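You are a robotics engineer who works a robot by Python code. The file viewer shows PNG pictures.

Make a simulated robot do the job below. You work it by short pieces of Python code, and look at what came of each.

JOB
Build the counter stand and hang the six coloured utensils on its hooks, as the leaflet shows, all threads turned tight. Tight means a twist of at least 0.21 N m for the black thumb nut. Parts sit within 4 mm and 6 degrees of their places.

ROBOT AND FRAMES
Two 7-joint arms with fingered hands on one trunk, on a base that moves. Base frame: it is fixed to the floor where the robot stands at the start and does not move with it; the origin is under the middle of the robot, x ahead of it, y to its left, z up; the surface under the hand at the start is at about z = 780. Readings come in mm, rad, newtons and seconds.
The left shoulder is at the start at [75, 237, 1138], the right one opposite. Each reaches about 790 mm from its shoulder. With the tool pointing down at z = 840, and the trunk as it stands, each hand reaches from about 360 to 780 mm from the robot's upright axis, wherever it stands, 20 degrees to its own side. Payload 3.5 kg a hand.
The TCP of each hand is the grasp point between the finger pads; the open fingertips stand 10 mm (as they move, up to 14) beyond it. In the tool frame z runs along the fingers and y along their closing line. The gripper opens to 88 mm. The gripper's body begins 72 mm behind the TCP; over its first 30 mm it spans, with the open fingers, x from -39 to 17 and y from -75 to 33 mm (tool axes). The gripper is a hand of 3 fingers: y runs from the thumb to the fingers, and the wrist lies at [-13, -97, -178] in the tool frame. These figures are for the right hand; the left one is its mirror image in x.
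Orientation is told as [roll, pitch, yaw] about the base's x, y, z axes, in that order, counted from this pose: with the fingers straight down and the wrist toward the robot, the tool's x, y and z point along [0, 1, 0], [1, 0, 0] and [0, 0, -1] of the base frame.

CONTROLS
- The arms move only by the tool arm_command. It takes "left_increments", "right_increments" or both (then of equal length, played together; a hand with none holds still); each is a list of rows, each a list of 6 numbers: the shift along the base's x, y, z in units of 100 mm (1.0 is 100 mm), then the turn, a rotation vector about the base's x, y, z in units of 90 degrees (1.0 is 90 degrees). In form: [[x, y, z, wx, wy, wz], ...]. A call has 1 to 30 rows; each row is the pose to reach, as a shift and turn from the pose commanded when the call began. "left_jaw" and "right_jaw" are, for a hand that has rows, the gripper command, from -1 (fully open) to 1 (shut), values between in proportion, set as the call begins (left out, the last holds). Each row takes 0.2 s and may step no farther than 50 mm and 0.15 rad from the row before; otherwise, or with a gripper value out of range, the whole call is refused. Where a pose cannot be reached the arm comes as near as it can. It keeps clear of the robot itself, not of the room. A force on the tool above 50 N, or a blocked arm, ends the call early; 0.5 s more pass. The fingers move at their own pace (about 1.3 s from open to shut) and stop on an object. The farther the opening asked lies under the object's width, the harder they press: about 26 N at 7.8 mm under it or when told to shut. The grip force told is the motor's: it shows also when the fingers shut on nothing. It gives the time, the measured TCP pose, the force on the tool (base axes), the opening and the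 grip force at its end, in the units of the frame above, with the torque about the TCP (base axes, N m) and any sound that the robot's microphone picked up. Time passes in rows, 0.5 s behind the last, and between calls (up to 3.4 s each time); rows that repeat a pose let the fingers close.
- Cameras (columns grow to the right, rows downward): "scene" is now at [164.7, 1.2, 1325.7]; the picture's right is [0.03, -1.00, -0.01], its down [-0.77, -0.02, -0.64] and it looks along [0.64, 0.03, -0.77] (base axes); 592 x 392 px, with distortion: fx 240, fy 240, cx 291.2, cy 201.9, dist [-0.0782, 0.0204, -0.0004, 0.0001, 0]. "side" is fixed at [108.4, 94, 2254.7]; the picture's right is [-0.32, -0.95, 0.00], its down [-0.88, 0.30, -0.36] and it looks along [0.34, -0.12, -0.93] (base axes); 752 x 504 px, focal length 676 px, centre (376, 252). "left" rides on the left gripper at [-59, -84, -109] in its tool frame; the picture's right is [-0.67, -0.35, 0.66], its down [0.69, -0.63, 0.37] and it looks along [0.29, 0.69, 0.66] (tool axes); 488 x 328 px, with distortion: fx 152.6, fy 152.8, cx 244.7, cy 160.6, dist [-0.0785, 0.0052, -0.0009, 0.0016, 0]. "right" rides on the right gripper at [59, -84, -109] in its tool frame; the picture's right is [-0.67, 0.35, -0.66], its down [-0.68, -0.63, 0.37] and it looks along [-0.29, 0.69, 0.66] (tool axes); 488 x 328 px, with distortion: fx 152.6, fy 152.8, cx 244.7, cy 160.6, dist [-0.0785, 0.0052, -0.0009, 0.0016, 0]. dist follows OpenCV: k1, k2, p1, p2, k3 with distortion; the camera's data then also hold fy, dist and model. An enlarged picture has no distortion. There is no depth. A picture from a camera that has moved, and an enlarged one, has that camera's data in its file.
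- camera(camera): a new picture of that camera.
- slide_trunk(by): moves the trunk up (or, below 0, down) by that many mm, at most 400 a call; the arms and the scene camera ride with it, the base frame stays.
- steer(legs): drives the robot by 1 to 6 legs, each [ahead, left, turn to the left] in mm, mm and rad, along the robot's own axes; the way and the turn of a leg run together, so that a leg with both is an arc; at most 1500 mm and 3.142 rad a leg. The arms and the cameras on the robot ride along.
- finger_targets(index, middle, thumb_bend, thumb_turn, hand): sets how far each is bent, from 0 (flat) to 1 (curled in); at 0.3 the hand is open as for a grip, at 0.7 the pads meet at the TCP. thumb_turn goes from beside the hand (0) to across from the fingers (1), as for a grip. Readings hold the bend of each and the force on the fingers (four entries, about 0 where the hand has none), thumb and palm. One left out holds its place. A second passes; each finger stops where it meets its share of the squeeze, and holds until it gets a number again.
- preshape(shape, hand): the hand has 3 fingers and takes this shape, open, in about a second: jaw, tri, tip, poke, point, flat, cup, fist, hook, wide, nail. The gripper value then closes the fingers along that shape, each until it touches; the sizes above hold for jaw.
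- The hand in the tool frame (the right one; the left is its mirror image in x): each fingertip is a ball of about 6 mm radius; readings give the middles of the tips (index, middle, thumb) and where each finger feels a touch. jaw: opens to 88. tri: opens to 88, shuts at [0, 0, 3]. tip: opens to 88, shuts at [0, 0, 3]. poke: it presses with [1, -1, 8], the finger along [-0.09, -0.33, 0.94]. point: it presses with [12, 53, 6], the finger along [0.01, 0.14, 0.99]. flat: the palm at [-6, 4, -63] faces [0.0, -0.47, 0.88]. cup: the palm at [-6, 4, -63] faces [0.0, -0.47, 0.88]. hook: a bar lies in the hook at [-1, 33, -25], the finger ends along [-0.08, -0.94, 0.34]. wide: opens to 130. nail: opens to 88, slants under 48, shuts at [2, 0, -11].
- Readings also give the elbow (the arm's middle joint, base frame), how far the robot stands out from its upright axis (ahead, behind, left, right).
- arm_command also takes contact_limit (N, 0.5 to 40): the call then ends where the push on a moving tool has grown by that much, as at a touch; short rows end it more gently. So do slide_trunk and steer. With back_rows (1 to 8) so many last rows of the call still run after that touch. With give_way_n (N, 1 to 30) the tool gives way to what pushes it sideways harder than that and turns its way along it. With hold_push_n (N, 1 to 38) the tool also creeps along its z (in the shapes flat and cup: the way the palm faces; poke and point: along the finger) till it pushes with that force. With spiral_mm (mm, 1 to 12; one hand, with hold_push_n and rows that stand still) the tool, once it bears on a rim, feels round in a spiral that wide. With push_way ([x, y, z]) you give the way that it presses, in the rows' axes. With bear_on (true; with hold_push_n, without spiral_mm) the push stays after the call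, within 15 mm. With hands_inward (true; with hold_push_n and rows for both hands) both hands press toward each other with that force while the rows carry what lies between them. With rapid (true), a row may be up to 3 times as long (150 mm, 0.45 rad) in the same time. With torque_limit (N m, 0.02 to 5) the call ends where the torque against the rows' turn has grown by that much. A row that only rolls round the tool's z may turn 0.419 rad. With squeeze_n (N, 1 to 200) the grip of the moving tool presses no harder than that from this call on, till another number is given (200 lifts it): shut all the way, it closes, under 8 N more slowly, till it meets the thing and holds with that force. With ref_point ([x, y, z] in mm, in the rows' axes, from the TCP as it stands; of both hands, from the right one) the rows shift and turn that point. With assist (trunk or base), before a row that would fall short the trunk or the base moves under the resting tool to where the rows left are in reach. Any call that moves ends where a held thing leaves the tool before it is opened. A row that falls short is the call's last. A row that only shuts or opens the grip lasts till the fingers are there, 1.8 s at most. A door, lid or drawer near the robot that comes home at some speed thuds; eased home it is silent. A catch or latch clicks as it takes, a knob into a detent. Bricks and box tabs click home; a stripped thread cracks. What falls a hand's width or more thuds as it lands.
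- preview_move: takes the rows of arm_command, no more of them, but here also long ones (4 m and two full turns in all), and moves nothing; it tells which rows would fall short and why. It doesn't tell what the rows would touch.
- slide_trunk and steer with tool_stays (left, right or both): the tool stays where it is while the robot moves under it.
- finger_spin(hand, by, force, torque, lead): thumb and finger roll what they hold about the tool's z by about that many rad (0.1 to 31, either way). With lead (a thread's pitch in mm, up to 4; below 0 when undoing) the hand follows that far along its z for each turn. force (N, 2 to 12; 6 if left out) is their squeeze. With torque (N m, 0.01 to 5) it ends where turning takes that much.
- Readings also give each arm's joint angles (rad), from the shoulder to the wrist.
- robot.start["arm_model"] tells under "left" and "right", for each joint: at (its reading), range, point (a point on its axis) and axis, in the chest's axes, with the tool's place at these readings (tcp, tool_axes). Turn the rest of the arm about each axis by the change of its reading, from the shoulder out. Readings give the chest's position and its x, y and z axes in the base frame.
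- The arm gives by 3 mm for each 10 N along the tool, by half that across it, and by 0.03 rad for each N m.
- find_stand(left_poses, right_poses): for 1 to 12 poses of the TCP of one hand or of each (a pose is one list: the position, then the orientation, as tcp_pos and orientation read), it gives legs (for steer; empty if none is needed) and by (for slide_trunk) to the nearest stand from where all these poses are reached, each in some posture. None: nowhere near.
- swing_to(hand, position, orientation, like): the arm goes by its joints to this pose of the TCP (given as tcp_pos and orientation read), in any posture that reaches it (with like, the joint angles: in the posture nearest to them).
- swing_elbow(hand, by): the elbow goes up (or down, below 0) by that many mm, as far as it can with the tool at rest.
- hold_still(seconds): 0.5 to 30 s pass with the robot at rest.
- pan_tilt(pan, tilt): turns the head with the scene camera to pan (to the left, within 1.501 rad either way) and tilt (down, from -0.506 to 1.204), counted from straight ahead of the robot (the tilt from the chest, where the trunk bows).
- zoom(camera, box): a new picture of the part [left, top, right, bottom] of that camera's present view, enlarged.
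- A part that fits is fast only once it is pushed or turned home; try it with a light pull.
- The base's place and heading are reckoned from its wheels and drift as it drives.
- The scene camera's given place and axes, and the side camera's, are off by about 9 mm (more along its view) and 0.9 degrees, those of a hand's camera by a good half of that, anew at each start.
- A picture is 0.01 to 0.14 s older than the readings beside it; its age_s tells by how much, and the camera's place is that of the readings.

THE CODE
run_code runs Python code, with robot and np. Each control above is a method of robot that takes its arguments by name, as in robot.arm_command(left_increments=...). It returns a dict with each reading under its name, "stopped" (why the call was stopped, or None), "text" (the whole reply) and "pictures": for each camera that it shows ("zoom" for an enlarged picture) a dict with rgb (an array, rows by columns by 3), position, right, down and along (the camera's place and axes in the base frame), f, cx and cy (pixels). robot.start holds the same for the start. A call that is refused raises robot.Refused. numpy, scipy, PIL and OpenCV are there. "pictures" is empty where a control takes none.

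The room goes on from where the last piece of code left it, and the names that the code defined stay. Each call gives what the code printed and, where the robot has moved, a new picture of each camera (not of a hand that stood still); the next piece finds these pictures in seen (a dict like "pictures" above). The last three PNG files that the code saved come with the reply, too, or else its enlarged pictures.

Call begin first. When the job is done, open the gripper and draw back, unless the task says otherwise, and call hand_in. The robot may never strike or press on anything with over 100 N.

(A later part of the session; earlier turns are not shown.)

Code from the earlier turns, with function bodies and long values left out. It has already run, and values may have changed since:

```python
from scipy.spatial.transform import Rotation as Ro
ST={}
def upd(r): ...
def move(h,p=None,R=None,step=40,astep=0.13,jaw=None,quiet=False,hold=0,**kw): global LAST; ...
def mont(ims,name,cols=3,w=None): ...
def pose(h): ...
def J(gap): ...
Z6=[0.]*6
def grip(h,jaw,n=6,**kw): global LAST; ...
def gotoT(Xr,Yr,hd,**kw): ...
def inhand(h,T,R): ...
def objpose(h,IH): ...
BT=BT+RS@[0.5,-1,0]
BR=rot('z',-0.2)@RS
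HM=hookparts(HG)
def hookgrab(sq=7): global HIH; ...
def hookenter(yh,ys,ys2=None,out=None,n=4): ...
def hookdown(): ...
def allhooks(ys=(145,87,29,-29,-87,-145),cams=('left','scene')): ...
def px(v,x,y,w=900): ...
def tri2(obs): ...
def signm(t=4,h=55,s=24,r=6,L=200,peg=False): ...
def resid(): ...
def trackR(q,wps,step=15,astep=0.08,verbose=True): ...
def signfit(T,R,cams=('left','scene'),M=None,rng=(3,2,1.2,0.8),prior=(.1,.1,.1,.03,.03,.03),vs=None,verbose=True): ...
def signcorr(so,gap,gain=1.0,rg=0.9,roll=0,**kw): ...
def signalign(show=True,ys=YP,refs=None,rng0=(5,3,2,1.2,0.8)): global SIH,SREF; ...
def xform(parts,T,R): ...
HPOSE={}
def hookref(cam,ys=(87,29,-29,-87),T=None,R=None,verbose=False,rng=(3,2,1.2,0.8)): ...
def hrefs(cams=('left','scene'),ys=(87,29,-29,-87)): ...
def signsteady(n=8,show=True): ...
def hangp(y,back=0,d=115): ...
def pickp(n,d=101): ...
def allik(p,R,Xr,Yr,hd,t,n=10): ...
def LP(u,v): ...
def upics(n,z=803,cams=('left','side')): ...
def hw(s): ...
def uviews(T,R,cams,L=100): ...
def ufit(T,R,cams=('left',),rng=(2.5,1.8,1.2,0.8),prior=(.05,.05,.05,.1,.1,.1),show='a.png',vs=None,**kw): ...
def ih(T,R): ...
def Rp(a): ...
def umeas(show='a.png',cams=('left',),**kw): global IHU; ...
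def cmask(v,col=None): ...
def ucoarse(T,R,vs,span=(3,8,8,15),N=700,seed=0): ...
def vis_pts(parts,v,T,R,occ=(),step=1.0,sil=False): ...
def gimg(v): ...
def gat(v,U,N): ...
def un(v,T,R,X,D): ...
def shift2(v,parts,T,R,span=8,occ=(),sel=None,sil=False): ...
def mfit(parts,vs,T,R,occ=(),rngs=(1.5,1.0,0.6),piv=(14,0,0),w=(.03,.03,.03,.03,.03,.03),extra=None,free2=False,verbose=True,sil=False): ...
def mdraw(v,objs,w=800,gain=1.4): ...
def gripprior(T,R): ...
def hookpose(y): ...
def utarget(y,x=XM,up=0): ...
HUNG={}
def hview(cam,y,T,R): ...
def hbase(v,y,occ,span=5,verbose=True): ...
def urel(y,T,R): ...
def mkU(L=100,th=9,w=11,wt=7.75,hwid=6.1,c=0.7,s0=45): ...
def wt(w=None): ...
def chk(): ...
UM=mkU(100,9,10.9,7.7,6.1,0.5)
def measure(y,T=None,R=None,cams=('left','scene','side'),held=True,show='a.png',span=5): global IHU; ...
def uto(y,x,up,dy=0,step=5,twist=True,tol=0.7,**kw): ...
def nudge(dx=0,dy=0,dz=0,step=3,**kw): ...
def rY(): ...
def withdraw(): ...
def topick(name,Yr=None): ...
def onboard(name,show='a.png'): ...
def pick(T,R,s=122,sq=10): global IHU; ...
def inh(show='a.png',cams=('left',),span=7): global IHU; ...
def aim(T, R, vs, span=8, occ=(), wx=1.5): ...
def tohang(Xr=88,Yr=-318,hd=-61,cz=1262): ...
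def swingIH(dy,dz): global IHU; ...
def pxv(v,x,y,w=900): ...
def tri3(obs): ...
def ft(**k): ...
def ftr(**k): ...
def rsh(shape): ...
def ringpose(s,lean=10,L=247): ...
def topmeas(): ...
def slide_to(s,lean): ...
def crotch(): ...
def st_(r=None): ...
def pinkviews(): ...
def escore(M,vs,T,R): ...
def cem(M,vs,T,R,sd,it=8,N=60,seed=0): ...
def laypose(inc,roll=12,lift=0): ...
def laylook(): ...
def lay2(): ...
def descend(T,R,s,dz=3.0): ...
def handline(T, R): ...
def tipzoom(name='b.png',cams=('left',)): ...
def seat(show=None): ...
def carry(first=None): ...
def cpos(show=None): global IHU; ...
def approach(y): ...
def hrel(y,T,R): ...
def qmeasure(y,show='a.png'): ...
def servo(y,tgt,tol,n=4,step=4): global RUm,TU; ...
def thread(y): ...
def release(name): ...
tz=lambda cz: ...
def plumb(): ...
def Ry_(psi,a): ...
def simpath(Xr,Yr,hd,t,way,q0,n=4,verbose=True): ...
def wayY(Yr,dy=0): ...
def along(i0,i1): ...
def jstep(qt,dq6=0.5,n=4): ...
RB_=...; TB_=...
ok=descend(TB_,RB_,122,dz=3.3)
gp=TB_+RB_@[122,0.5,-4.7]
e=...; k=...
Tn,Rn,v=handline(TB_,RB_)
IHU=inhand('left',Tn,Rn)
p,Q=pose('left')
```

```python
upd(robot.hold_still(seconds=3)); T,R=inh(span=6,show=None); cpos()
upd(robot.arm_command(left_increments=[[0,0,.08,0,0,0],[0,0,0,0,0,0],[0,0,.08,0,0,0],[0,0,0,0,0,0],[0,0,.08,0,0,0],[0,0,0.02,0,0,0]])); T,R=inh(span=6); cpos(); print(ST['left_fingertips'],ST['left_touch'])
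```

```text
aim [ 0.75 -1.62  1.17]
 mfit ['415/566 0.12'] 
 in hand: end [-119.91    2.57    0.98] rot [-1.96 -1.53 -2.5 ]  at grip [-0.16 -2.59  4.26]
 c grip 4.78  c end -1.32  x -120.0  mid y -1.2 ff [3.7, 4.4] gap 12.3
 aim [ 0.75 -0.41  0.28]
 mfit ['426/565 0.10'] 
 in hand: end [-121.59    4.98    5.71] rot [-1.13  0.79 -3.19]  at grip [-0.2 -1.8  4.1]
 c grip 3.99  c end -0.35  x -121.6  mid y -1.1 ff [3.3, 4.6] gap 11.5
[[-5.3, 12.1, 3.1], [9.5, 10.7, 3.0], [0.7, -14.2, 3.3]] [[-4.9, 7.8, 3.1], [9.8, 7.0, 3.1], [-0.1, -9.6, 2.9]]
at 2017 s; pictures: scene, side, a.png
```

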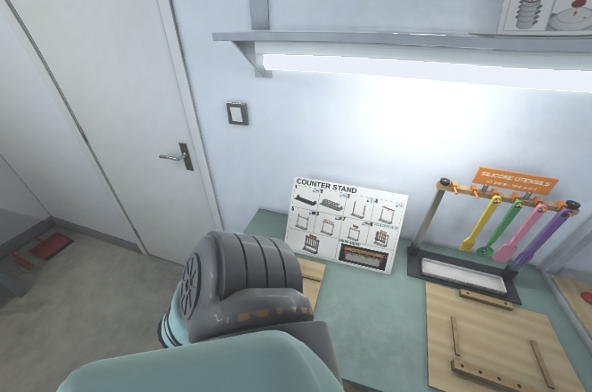

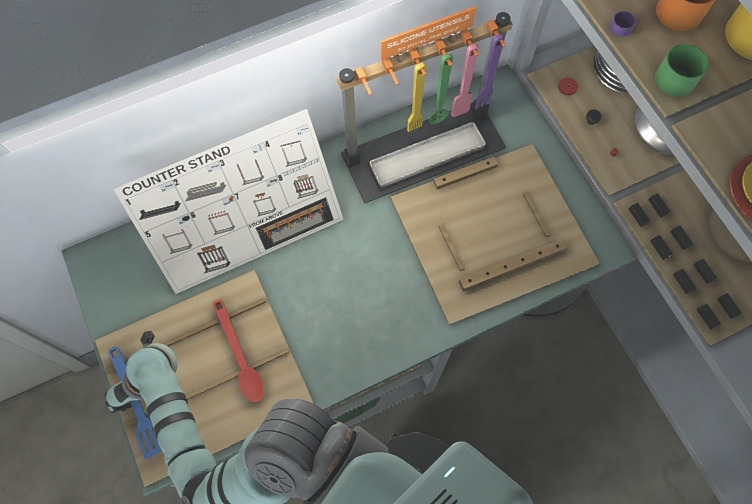

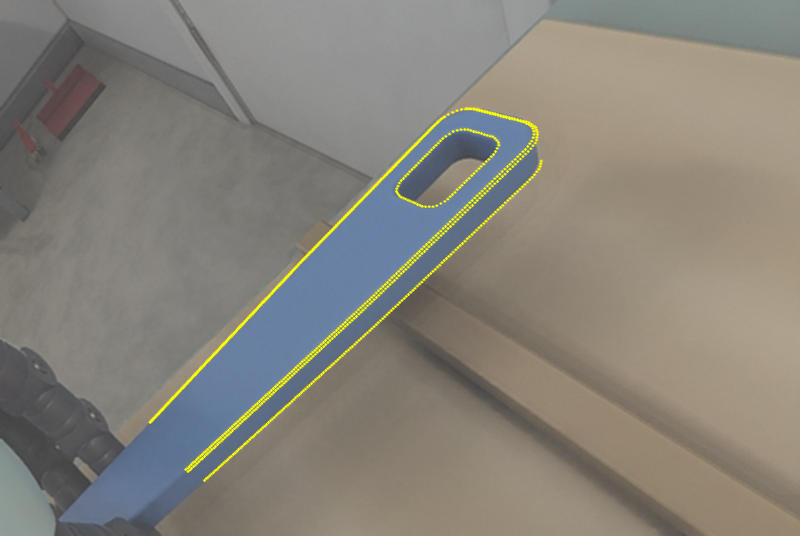

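```python
ok=carry(); print(ok); cpos(); T,R=inh()
```

```text
aim [ 0.   -0.82  0.58]
 mfit ['421/566 0.11'] 
 in hand: end [-121.8     4.15    5.79] rot [-1.17  0.43 -3.05]  at grip [-0.18 -2.33  4.95]
   gap 11.5 ff [3.3, 4.6, 0.0, 0.0, 8.0, 0.0]
left: p=[535.86 417.64 949.9 ] rpy=[-20.    -0.34  96.12] F=[-0.2 -0.8 -1. ] T=[-0.03, -0.01, 0.02] gap=11.4 grip=7.8 el=[ 192.  349. 1082.] q=[-0.63, 0.23, 0.85, 2.05, 2.4, 1.99, -1.92]
 aim [ 0.75  1.24 -0.85]
 mfit ['435/565 0.10'] 
 in hand: end [-120.99    5.3     5.31] rot [-1.37  0.85 -3.21]  at grip [-0.2  -1.5   3.61]
   gap 11.4 ff [3.4, 4.6, 0.1, 0.1, 7.9, 0.1]
left: p=[ 585.21  237.11 1000.7 ] rpy=[-50.31   0.06  95.66] F=[-0.4 -0.2 -0.7] T=[-0.01, 0.05, -0.01] gap=11.4 grip=8.5 el=[ 221.  292. 1044.] q=[-0.42, 0.2, 0.37, 2.23, 1.75, 2.09, -1.47]
 aim [-0.75 -1.22  0.87]
 mfit ['403/563 0.10'] 
 in hand: end [-121.24    3.98    5.37] rot [ 1.38  0.54 -3.05]  at grip [-0.18 -2.45  4.14]
   gap 11.4 ff [3.4, 4.5, 0.0, 0.1, 7.9, 0.0]
left: p=[ 637.28  137.54 1040.8 ] rpy=[-90.3    0.23  93.94] F=[-0.7  0.1 -1.4] T=[0.01, 0.0, 0.02] gap=11.4 grip=8.1 el=[ 273.  238. 1029.] q=[-0.21, 0.26, 0.09, 1.86, 1.22, 1.92, -0.71]
 aim [-1.5  -0.79  0.62]
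 mfit ['402/566 0.10'] 
 in hand: end [-122.62    3.58    5.75] rot [-1.18  0.22 -2.91]  at grip [-0.16 -2.66  5.34]
   gap 11.4 ff [3.4, 4.5, 0.0, 0.1, 7.8, 0.1]
True
 c grip 5.41  c end 0.72  x -122.6  mid y -1.1 ff [3.4, 4.5] gap 11.4
 aim [0. 0. 0.]
 mfit ['407/566 0.11'] 
 in hand: end [-122.76    3.82    6.  ] rot [-1.42  0.38 -3.06]  at grip [-0.18 -2.74  5.26]
at 2025 s; pictures: scene, left, side, a.png
```

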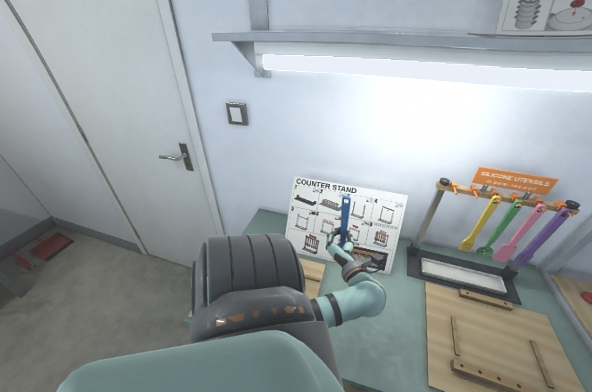

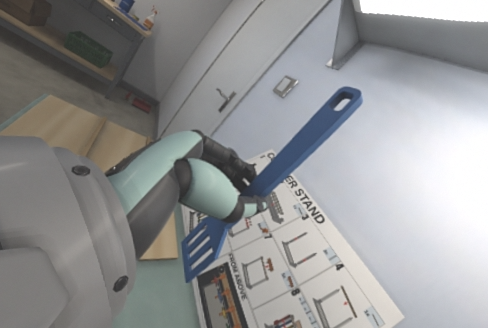

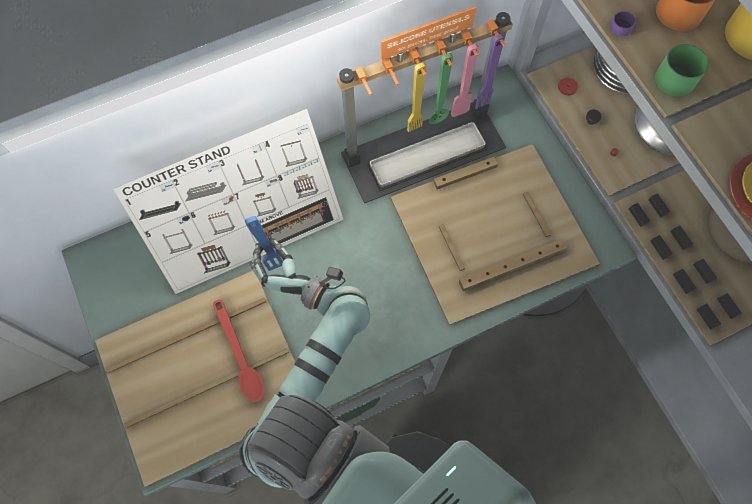

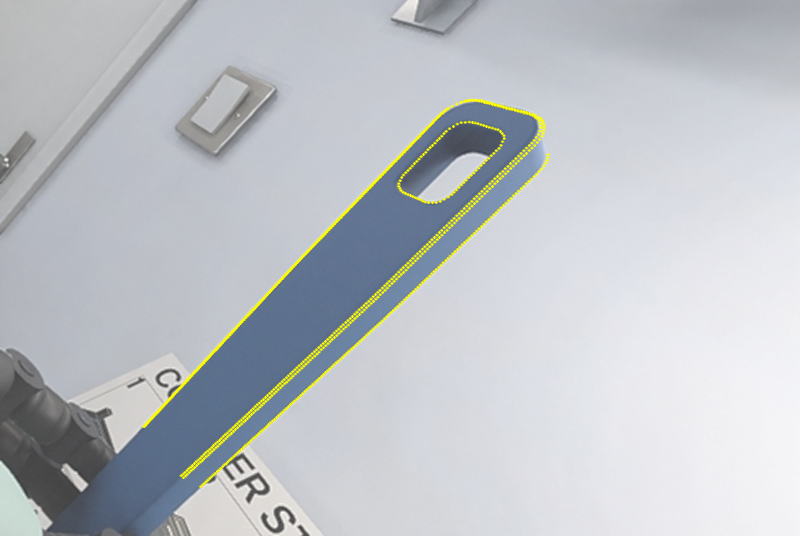

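```python
r=gotoT(40,-150,-61)
if not r['stopped']:
    tohang(); cpos(); T,R=inh(cams=('left','scene','side'),span=5); print(ST['left_fingertips'],ST['left_touch'])
```

```text
robot [  56.96 -139.58  -54.68] None [314.0, 262.0, 568.0, 466.0]
 table frame [  40.79 -145.13] -61.18315506395896
robot [ 117.78 -303.6   -54.68] None [314.0, 262.0, 568.0, 467.0]
 table frame [  82.65 -314.98] -61.18315506395896
register n 75 WT [  8.55  -6.25 -17.81] nuis [ 0.    0.02  0.12 -0.79 -0.49  0.75] res 0.04
left: p=[ 723.84 -215.32  985.2 ] rpy=[-90.18   0.17  92.6 ] F=[ 0.5  0.6 -0.3] T=[-0.01, -0.01, -0.04] gap=12.1 grip=8.0 el=[ 320. -152.  961.] q=[-0.16, 0.02, 0.29, 1.9, 1.22, 1.59, -0.62]
 c grip 8.21  c end -0.76  x -128.6  mid y -0.9 ff [3.7, 4.3] gap 12.1
 aim [ 2.25  5.82 -0.29]
 mfit ['400/563 0.10', '420/585 0.16', '442/603 0.15'] ('shifts', array([-1.16,  0.73, -0.77, -2.24, -0.35, -0.1 ]))
 in hand: end [-119.66    9.4     3.76] rot [ 1.25 -0.06 -4.97]  at grip [-0.45 -0.97  3.78]
[[-5.3, 12.1, 3.1], [10.2, 9.7, 2.8], [0.7, -14.2, 3.3]] [[-4.9, 8.2, 2.7], [9.1, 6.7, 2.9], [0.1, -9.3, 2.6]]
at 2030 s; pictures: scene, right, left, side, a.png
```

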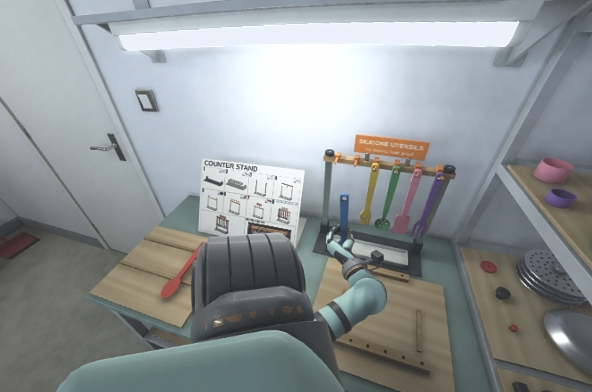

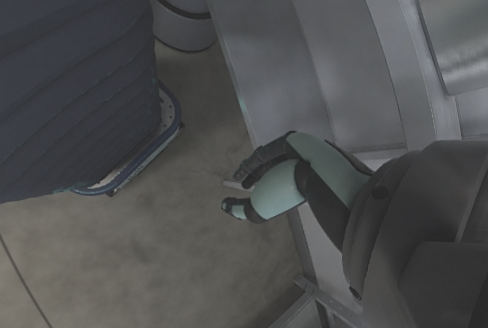

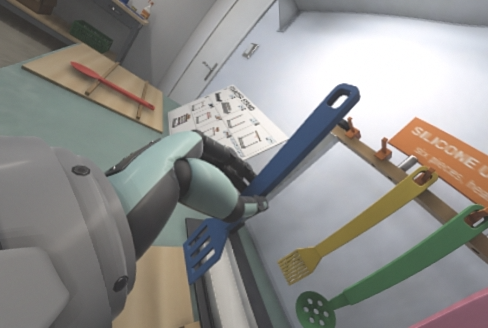

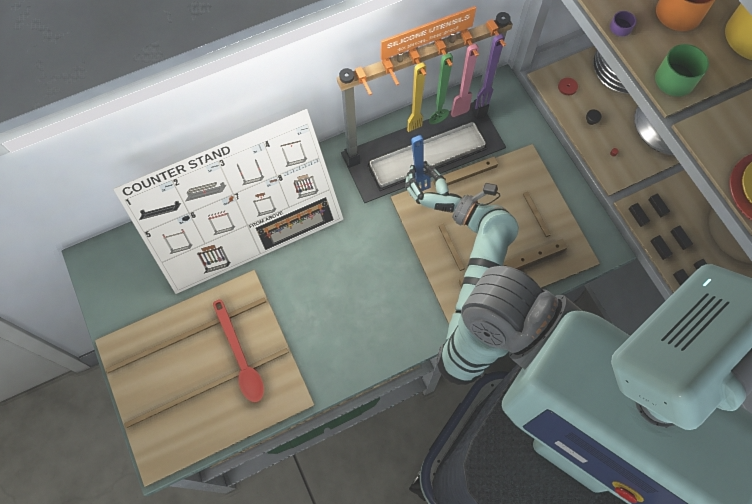

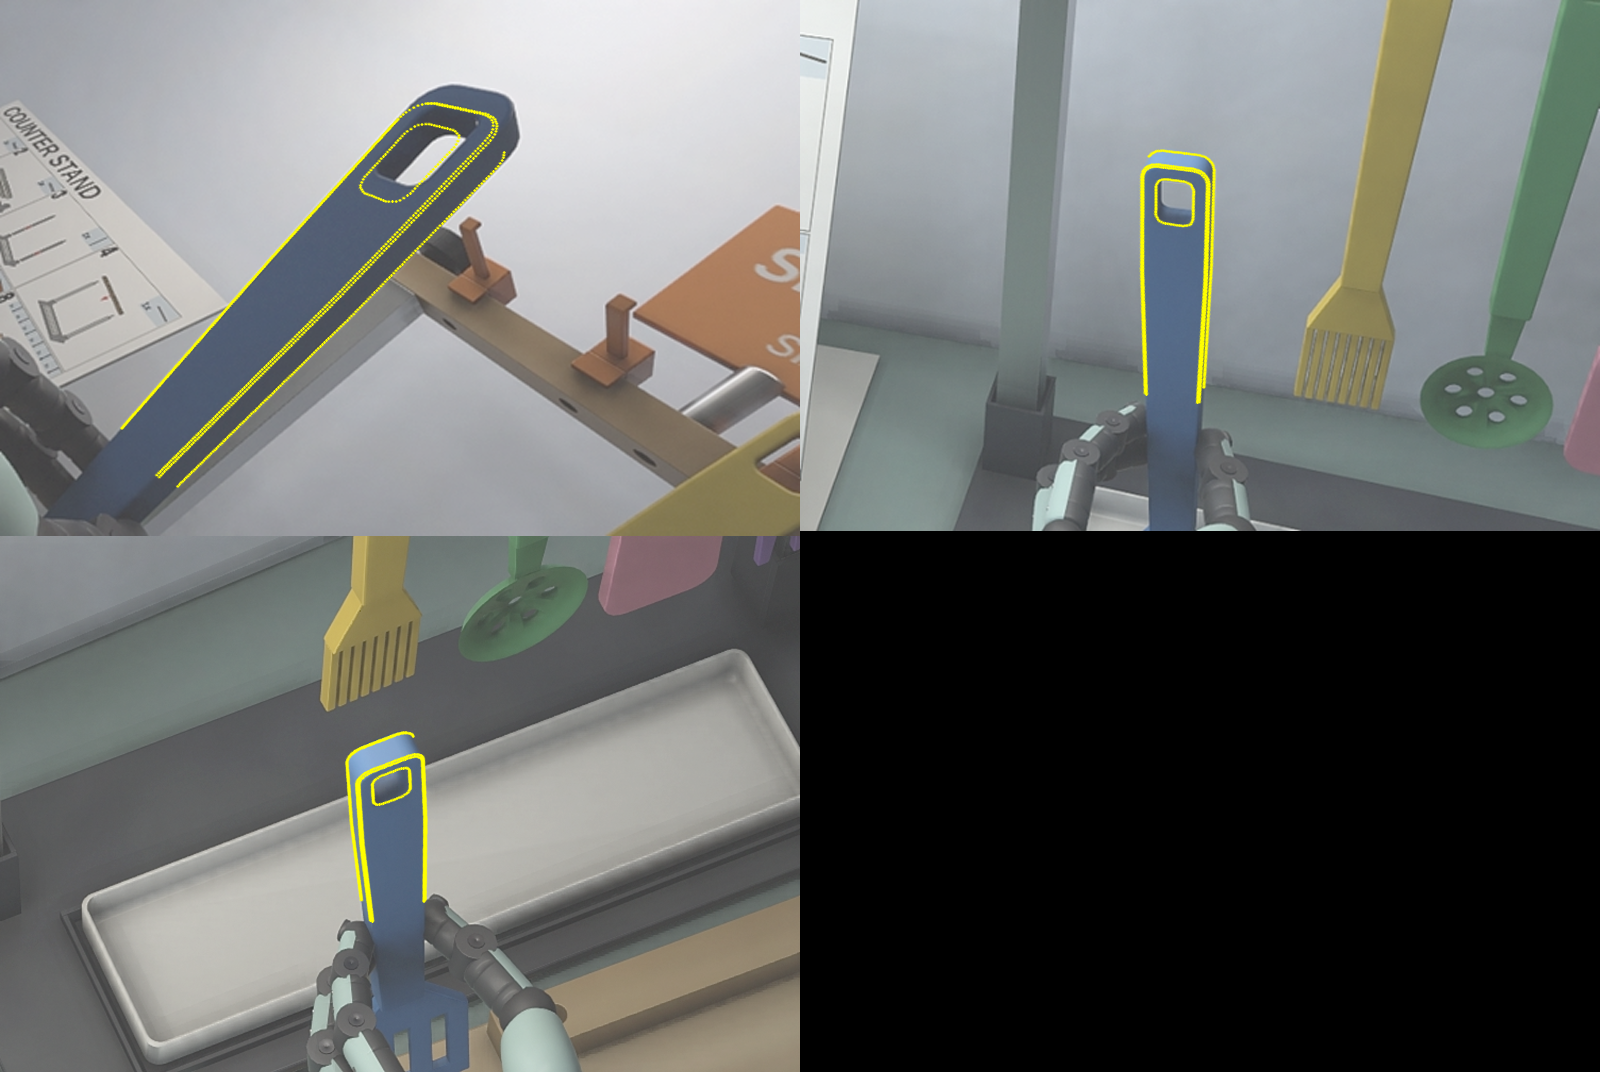

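```python
IHU=(IHU[0]+np.array([-3,-3,-2.]),Ro.from_rotvec([0,-1,-3.5],degrees=True).as_matrix())
T,R=inh(span=8,show='b.png'); cpos(); T,R=inh(cams=('left','scene','side'),span=5)
```

```text
 aim [ 0.75  1.2  -0.89]
 mfit ['420/563 0.09'] 
 in hand: end [-122.44    8.77    2.06] rot [ 1.75 -0.27 -4.82]  at grip [-0.43 -1.52  2.49]
 c grip 2.81  c end -5.30  x -122.4  mid y -0.9 ff [3.7, 4.3] gap 12.1
 aim [-0.75  1.64  1.25]
 mfit ['424/563 0.09', '418/585 0.16', '438/603 0.14'] ('shifts', array([ 0.48, -0.37, -0.85, -0.86, -0.97,  0.28]))
 in hand: end [-122.25    9.39    2.67] rot [ 0.95 -0.08 -4.99]  at grip [-0.46 -1.26  2.75]
at 2030 s; pictures: b.png, a.png
```

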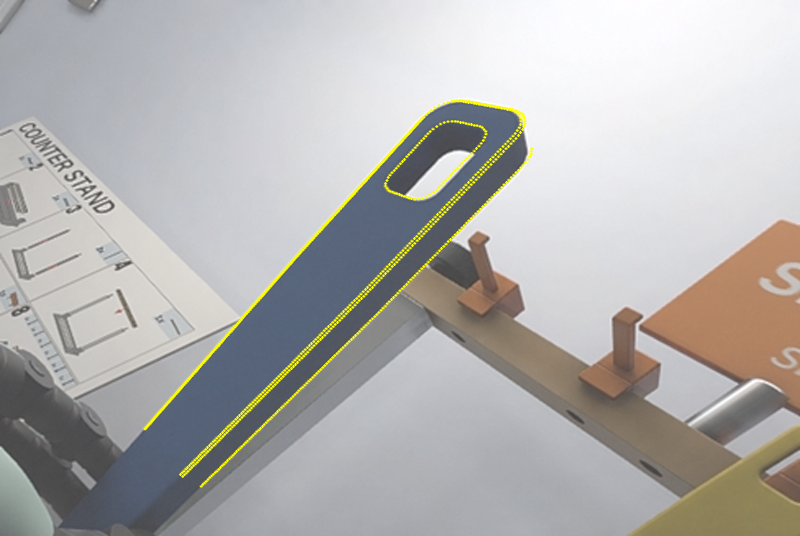

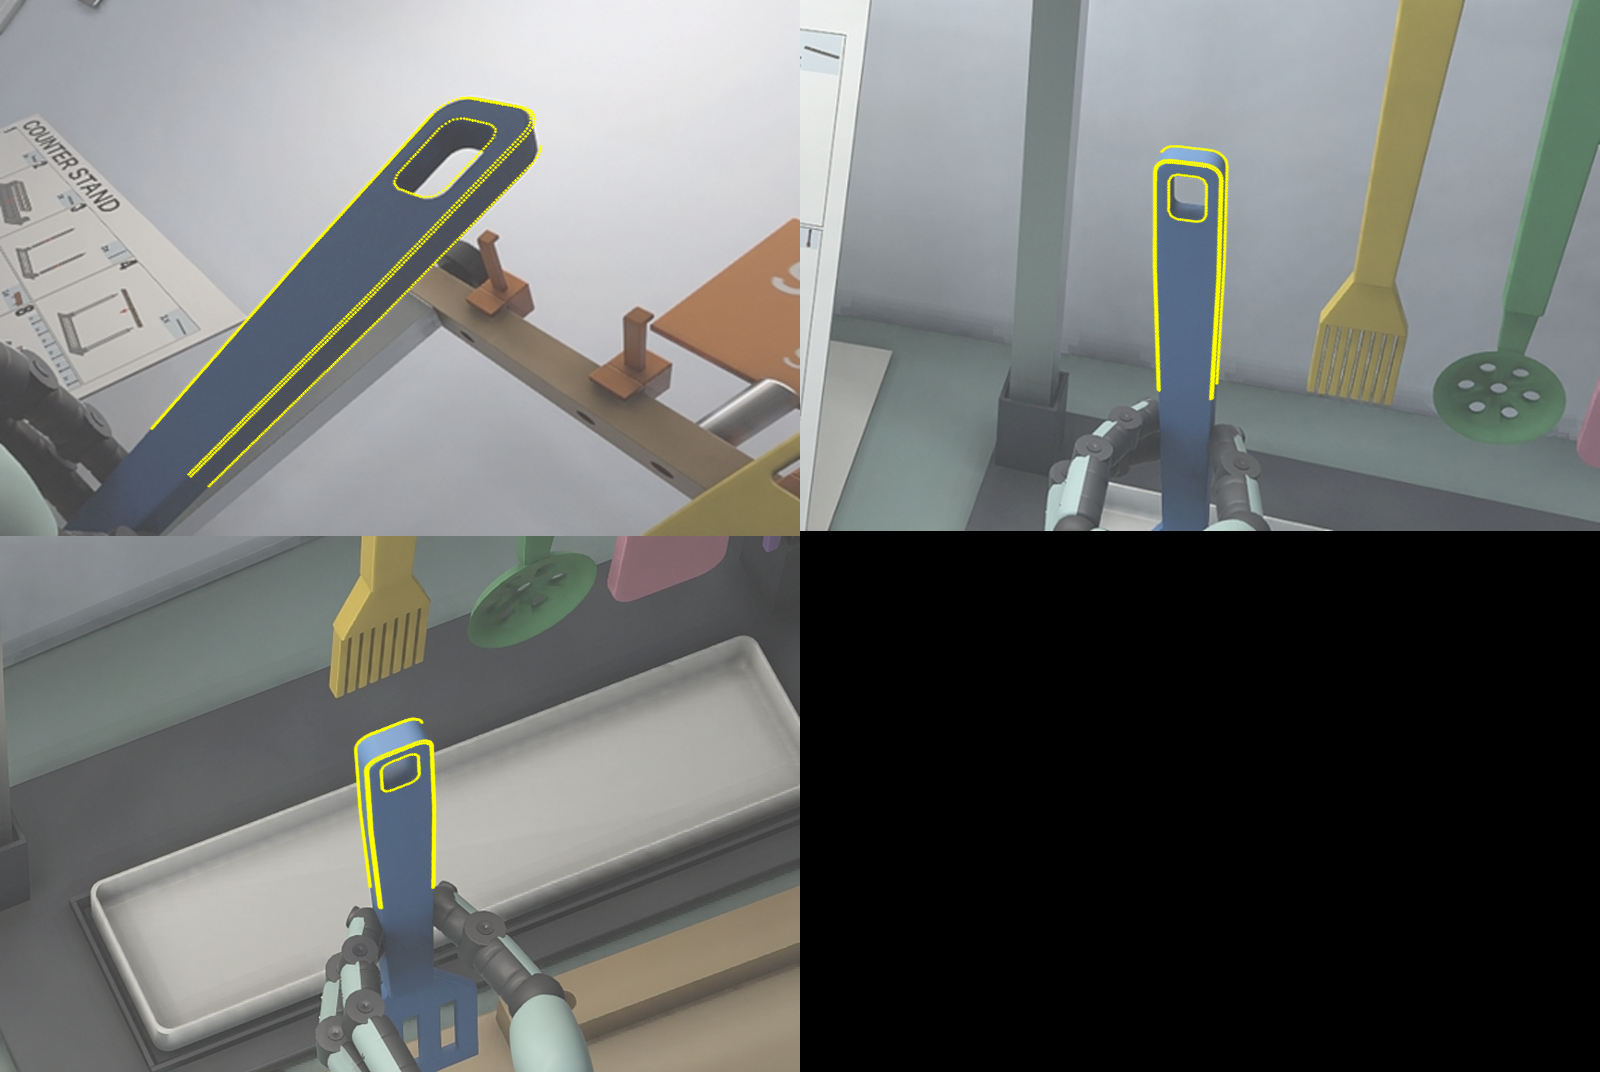

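```python
ok=approach(87); print(ok)
if ok:
    T,R=inh(cams=('left','scene','side'),span=5,show=None); T,R,vs=measure(87)
    Th,Rh=hookpose(87); Tn,Rn=mfit(HM,vs,Th,Rh,[(UM[:1],T,R,3)],rngs=(0.9,0.6),piv=(-20,0,5),w=(.1,.1,.1,.03,.03,.03),free2=True)
    print('hook 87',BR.T@(Tn-BT),Ro.from_matrix(BR.T@Rn).as_rotvec(degrees=True))
```

```text
every row is in reach
left: p=[ 769.87 -208.43 1019.7 ] rpy=[-90.18  -4.87  94.84] F=[-0.2 -0.4  0.3] T=[0.04, 0.01, 0.02] gap=12.1 grip=7.5 el=[ 380. -139.  969.] q=[-0.08, 0.21, 0.29, 1.84, 1.26, 1.72, -0.8]
 c grip 4.63  c end -3.62  x -122.4  mid y -1.4 ff [3.7, 4.3] gap 12.1
 c grip 2.50  c end -5.65  x -121.3  mid y -1.5 ff [3.8, 4.2] gap 12.1
True
 aim [ 0.75 -0.61 -0.79]
 mfit ['424/563 0.12', '367/587 0.23', '430/601 0.15'] ('shifts', array([ 0.19, -0.69,  0.09,  0.23, -0.13,  0.64]))
 in hand: end [-121.6     9.05    2.38] rot [ 0.4  -0.15 -4.94]  at grip [-0.45 -1.43  2.67]
 hook seen at left [-0.36  0.54  0.41] score 2.98 n 238
 hook seen at scene [-0.02 -0.4  -0.09] score 3.83 n 310
 hook seen at side [-1.09  0.41 -0.85] score 3.13 n 279
 mfit ['420/563 0.12', '364/587 0.22', '430/601 0.14'] ('shifts', array([ 0.09,  0.57, -0.06,  0.8 ,  0.05, -0.4 ]))
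 in hand: end [-122.25    9.35    2.49] rot [ 0.3  -0.15 -4.94]  at grip [-0.45 -1.18  2.79]
 HOLE vs hook: x -81.0 (mid-arm -57.8) y -0.6  top gap 9.0 | twist -0.7 tilt +0.2 lean +0.1
 mfit ['179/327 0.19', '214/302 0.20', '191/330 0.23'] ('shifts', array([ 0.81, -1.  ,  0.22,  0.41,  1.05,  0.65]))
hook 87 [-11.32  87.09   0.74] [ 0.1   0.15 -0.16]
at 2032 s; pictures: scene, left, side, a.png
```

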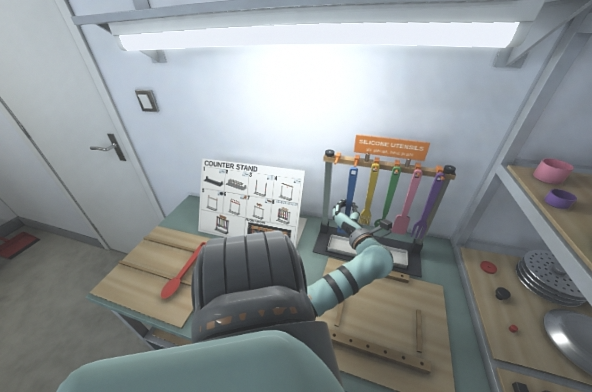

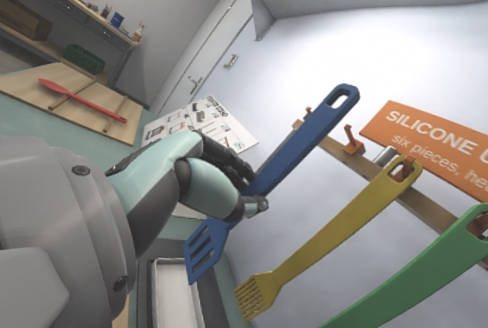

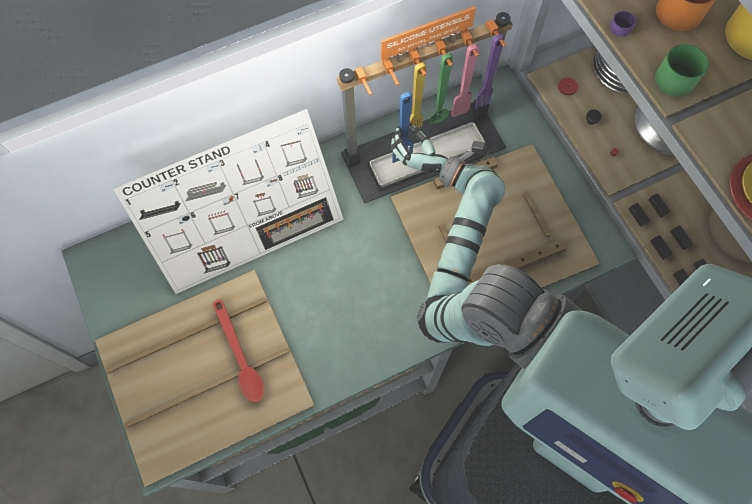

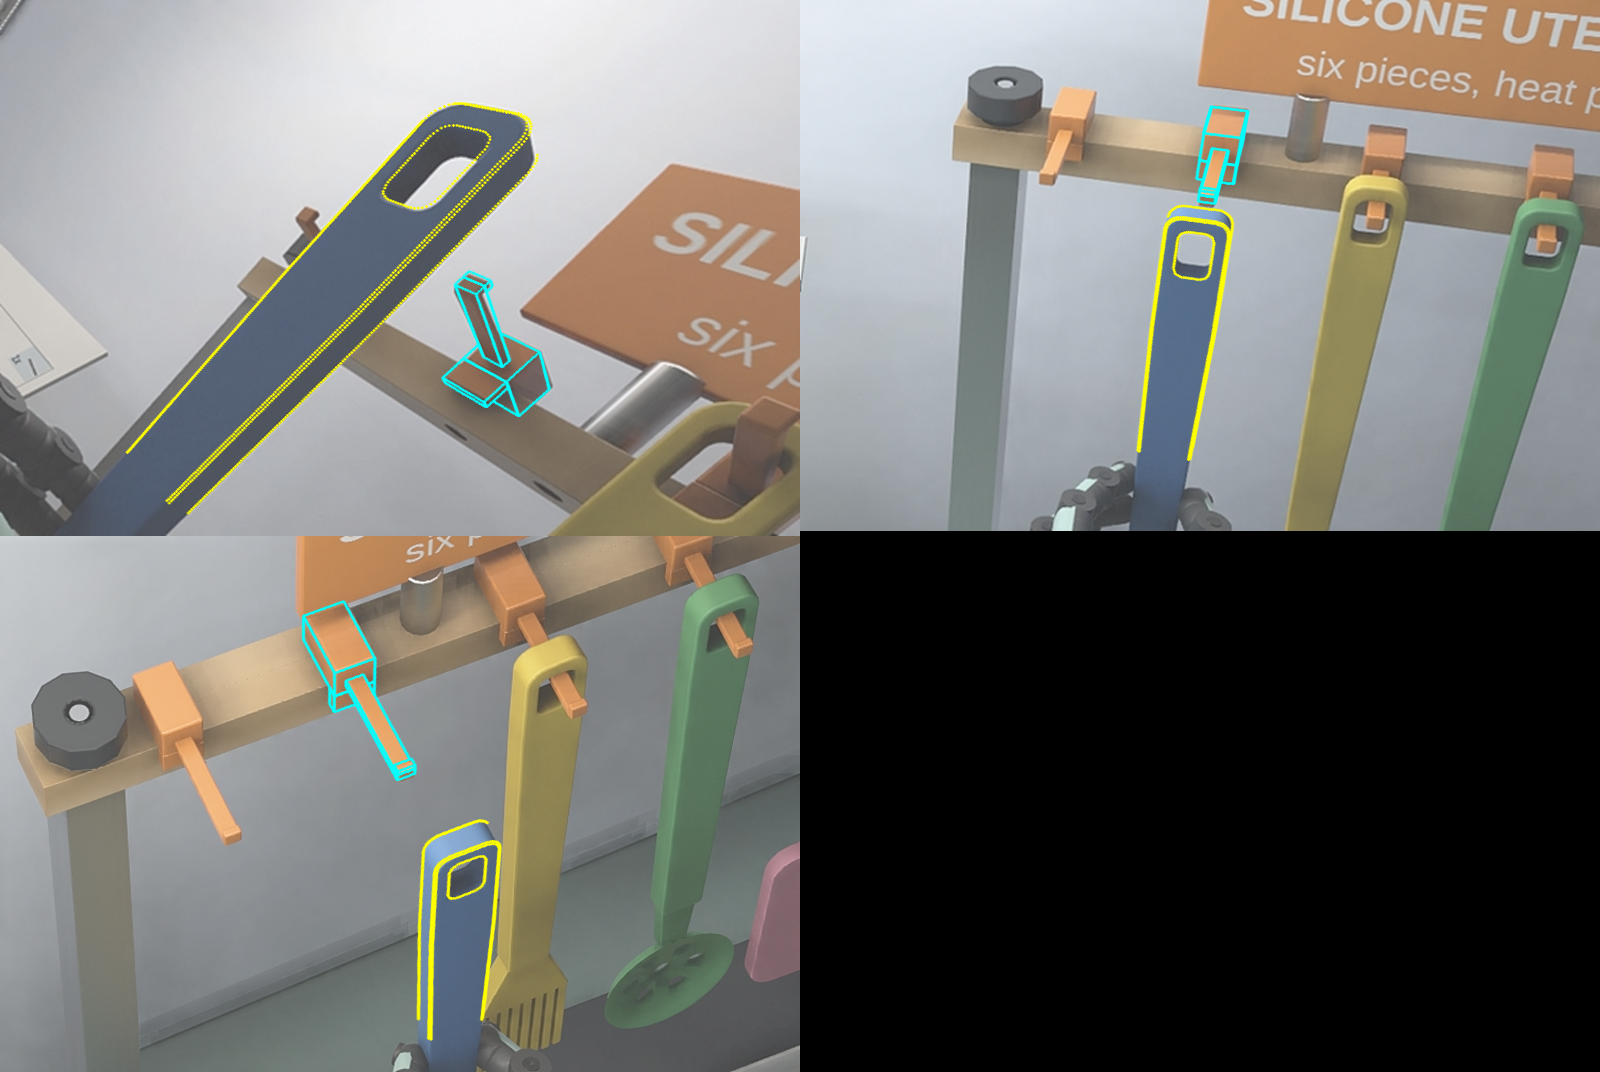

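```python
HPOSE[87]=(np.array([-12.7,87,0.5]),np.eye(3))
ok=servo(87,(-51.5,0,8),(2.5,1.3,2.0)); print(ok)
if ok: ok=thread(87); print(ok)
```

```text
HOLE vs hook: x -80.8 (mid-arm -57.6) y -1.0  top gap 11.3 | twist -0.7 tilt +0.2 lean +0.1 | shift 0.7  [-0.45 -0.81  3.05]
 moved [28.39  2.17 -3.3 ] F [0.1, 0.3, 0.0] gap 12.1
 HOLE vs hook: x -51.3 (mid-arm -28.1) y +0.8  top gap 8.0 | twist -0.7 tilt +0.3 lean +0.0 | shift 0.8  [-0.46 -1.35  3.88]
True
 HOLE vs hook: x -51.4 (mid-arm -28.2) y +0.8  top gap 8.2 | twist -0.6 tilt +0.3 lean +0.0 | shift 0.8  [-0.46 -1.26  3.71]
 moved [ 3.45 -3.11 -0.2 ] F [-0.6, 0.4, -0.3] gap 12.0
 HOLE vs hook: x -48.6 (mid-arm -25.4) y -3.3  top gap 7.4 | twist -0.7 tilt +0.1 lean +1.0 | shift 0.5  [-0.32 -0.44  3.59]
 moved [1.   3.43 1.3 ] F [-0.5, 0.1, -0.3] gap 12.0
 HOLE vs hook: x -47.7 (mid-arm -24.5) y -0.6  top gap 7.8 | twist -0.8 tilt +0.2 lean +1.1 | shift 0.7  [-0.31 -1.05  3.3 ]
 moved [12.15  0.06 -1.  ] F [-0.1, 0.4, -0.9] gap 12.0
 HOLE vs hook: x -35.4 (mid-arm -12.2) y -0.0  top gap 7.3 | twist -0.7 tilt +0.3 lean +1.0 | shift 0.7  [-0.3  -0.73  3.29]
 HOLE vs hook: x -35.4 (mid-arm -12.2) y -0.1  top gap 7.2 | twist -0.8 tilt +0.3 lean +1.0 | shift 0.7  [-0.3  -0.74  3.28]
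 moved [12.13 -0.14 -2.2 ] F [0.6, -0.5, -1.4] gap 12.1
 HOLE vs hook: x -23.0 (mid-arm +0.2) y +1.7  top gap 4.8 | twist -1.0 tilt +0.1 lean -0.0 | shift 0.9  [-0.47 -0.76  3.93]
 moved [-0.3  -1.18 -0.8 ] F [-1.0, 0.3, -0.5] gap 12.1
 HOLE vs hook: x -23.6 (mid-arm -0.4) y +0.1  top gap 4.3 | twist -1.3 tilt +0.3 lean -0.0 | shift 0.5  [-0.51 -1.18  3.22]
 HOLE vs hook: x -23.6 (mid-arm -0.4) y -0.0  top gap 4.3 | twist -1.3 tilt +0.3 lean -0.0 | shift 0.5  [-0.51 -1.28  3.26]
 moved [ 0.69  1.04 -2.8 ] F [0.1, -0.1, -0.6] gap 12.1
 HOLE vs hook: x -23.4 (mid-arm -0.2) y -0.3  top gap 1.6 | twist -1.1 tilt +0.2 lean +0.0 | shift 0.7  [-0.51 -2.48  2.84]
True
at 2039 s; pictures: scene, left, side, a.png
```

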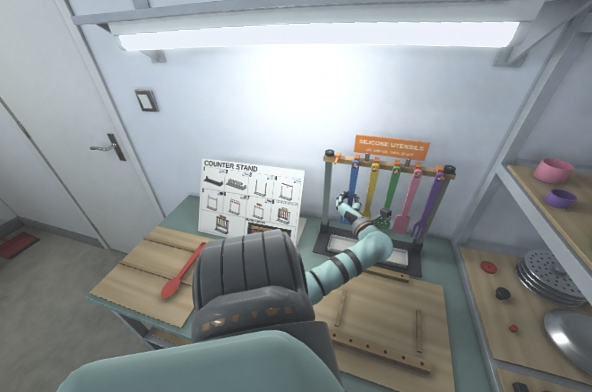

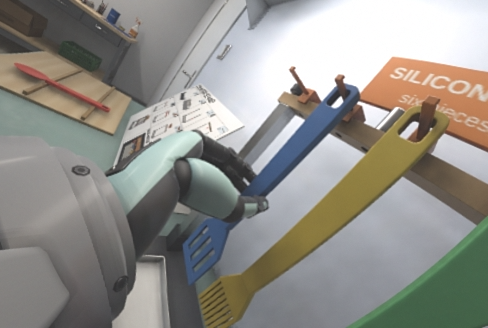

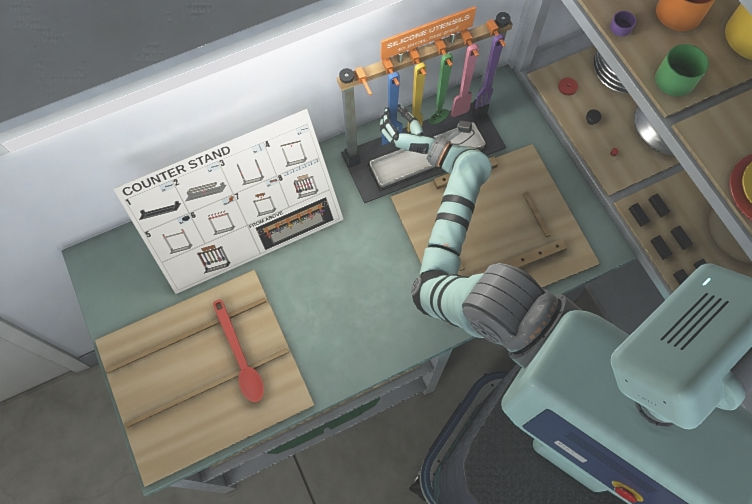

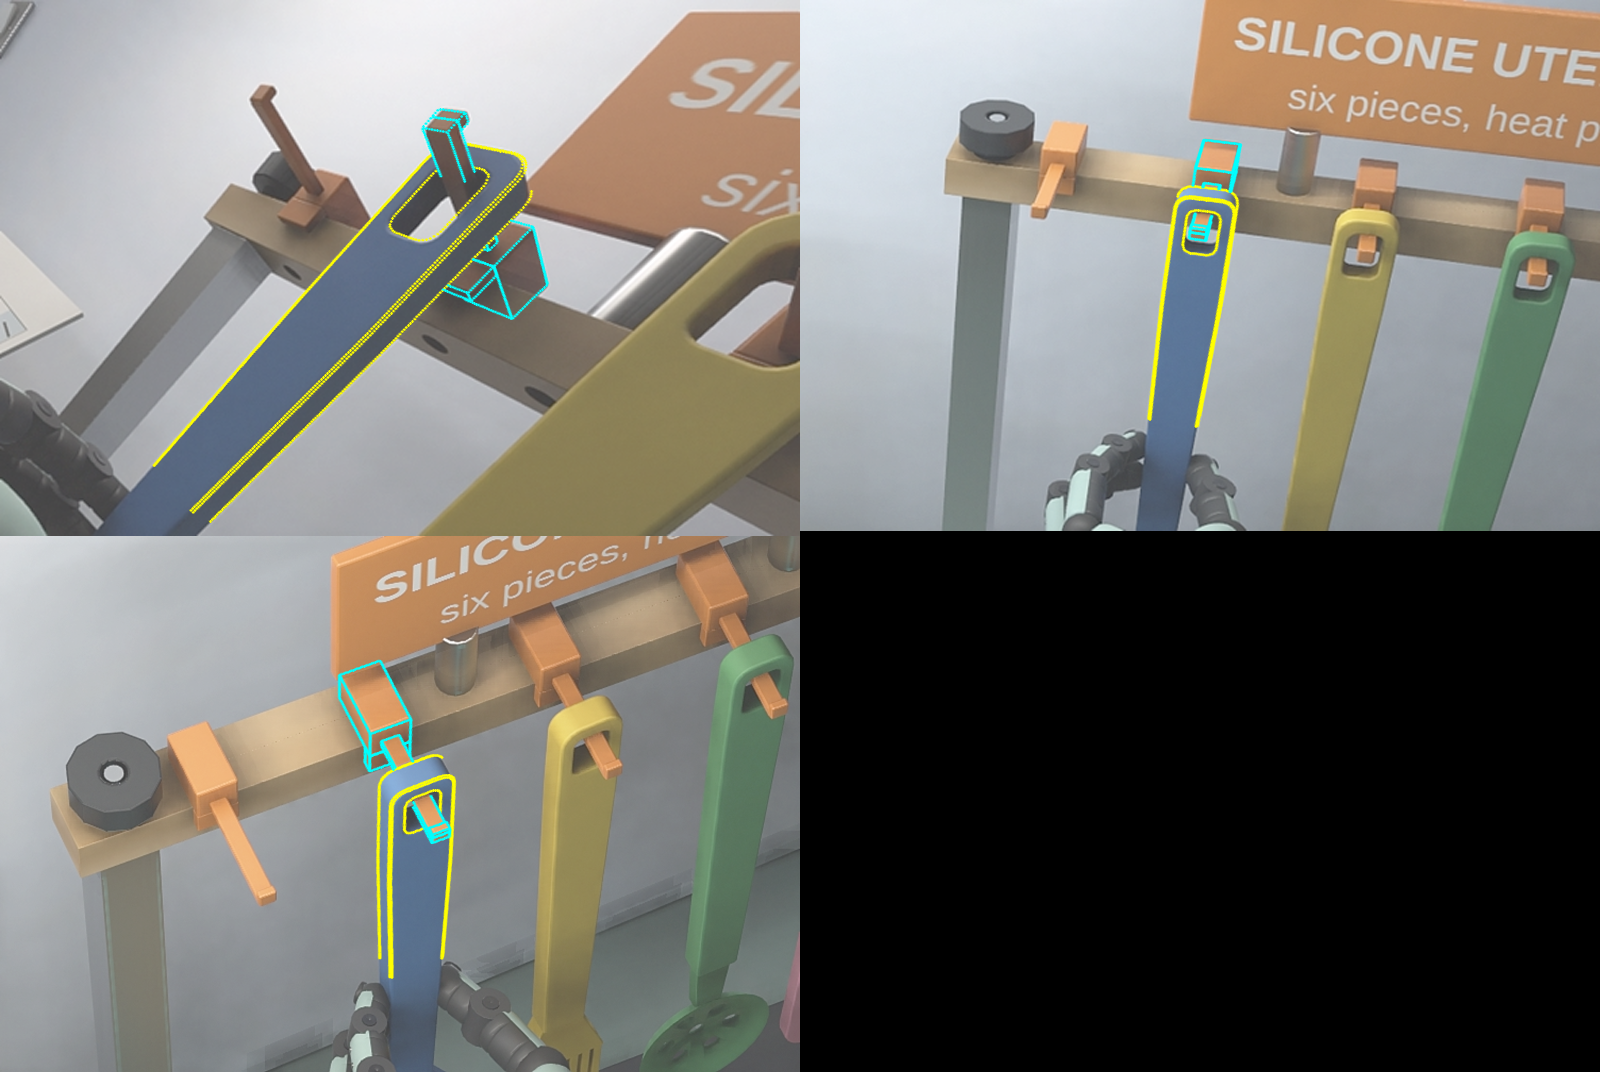

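```python
ok=release('blue'); print(ok)
if ok:
    t,r=inhand('left',*HUNG['blue']); print(t+r@[-t[0],0,0])
```

```text
HOLE vs hook: x -23.5 (mid-arm -0.3) y -0.3  top gap 1.8 | twist -1.3 tilt +0.2 lean +0.0 | shift 0.8  [-0.5  -2.47  2.76]
 moved [-0.45 -0.56 -1.1 ] F [0.4, -0.7, 2.0] gap 12.1
 HOLE vs hook: x -23.2 (mid-arm +0.0) y +0.6  top gap 1.1 | twist -0.9 tilt +0.1 lean +0.0 | shift 0.7  [-0.51 -1.07  3.69]
[0.0, 0.0, 0.0, 0.0, 0.0, 0.0] [[-5.3, 21.9, 3.0], [9.1, 23.1, 3.6], [0.5, -22.7, 3.3]]
 hook seen at left [-0.46 -0.46  1.7 ] score 3.06 n 125
 hook seen at scene [ 0.09 -0.69  0.1 ] score 3.93 n 159
 hook seen at side [-1.21 -0.23 -0.73] score 3.26 n 224
 mfit ['375/541 0.14', '351/587 0.23', '404/565 0.15'] ('shifts', array([ 0.12,  0.64, -0.04,  0.37,  0.24, -0.22]))
 HOLE vs hook: x -23.0 (mid-arm +0.2) y +0.6  top gap 1.0 | twist -1.0 tilt -0.3 lean -0.2
True
[-0.55 -1.48  4.67]
at 2045 s; pictures: scene, left, side, a.png
```

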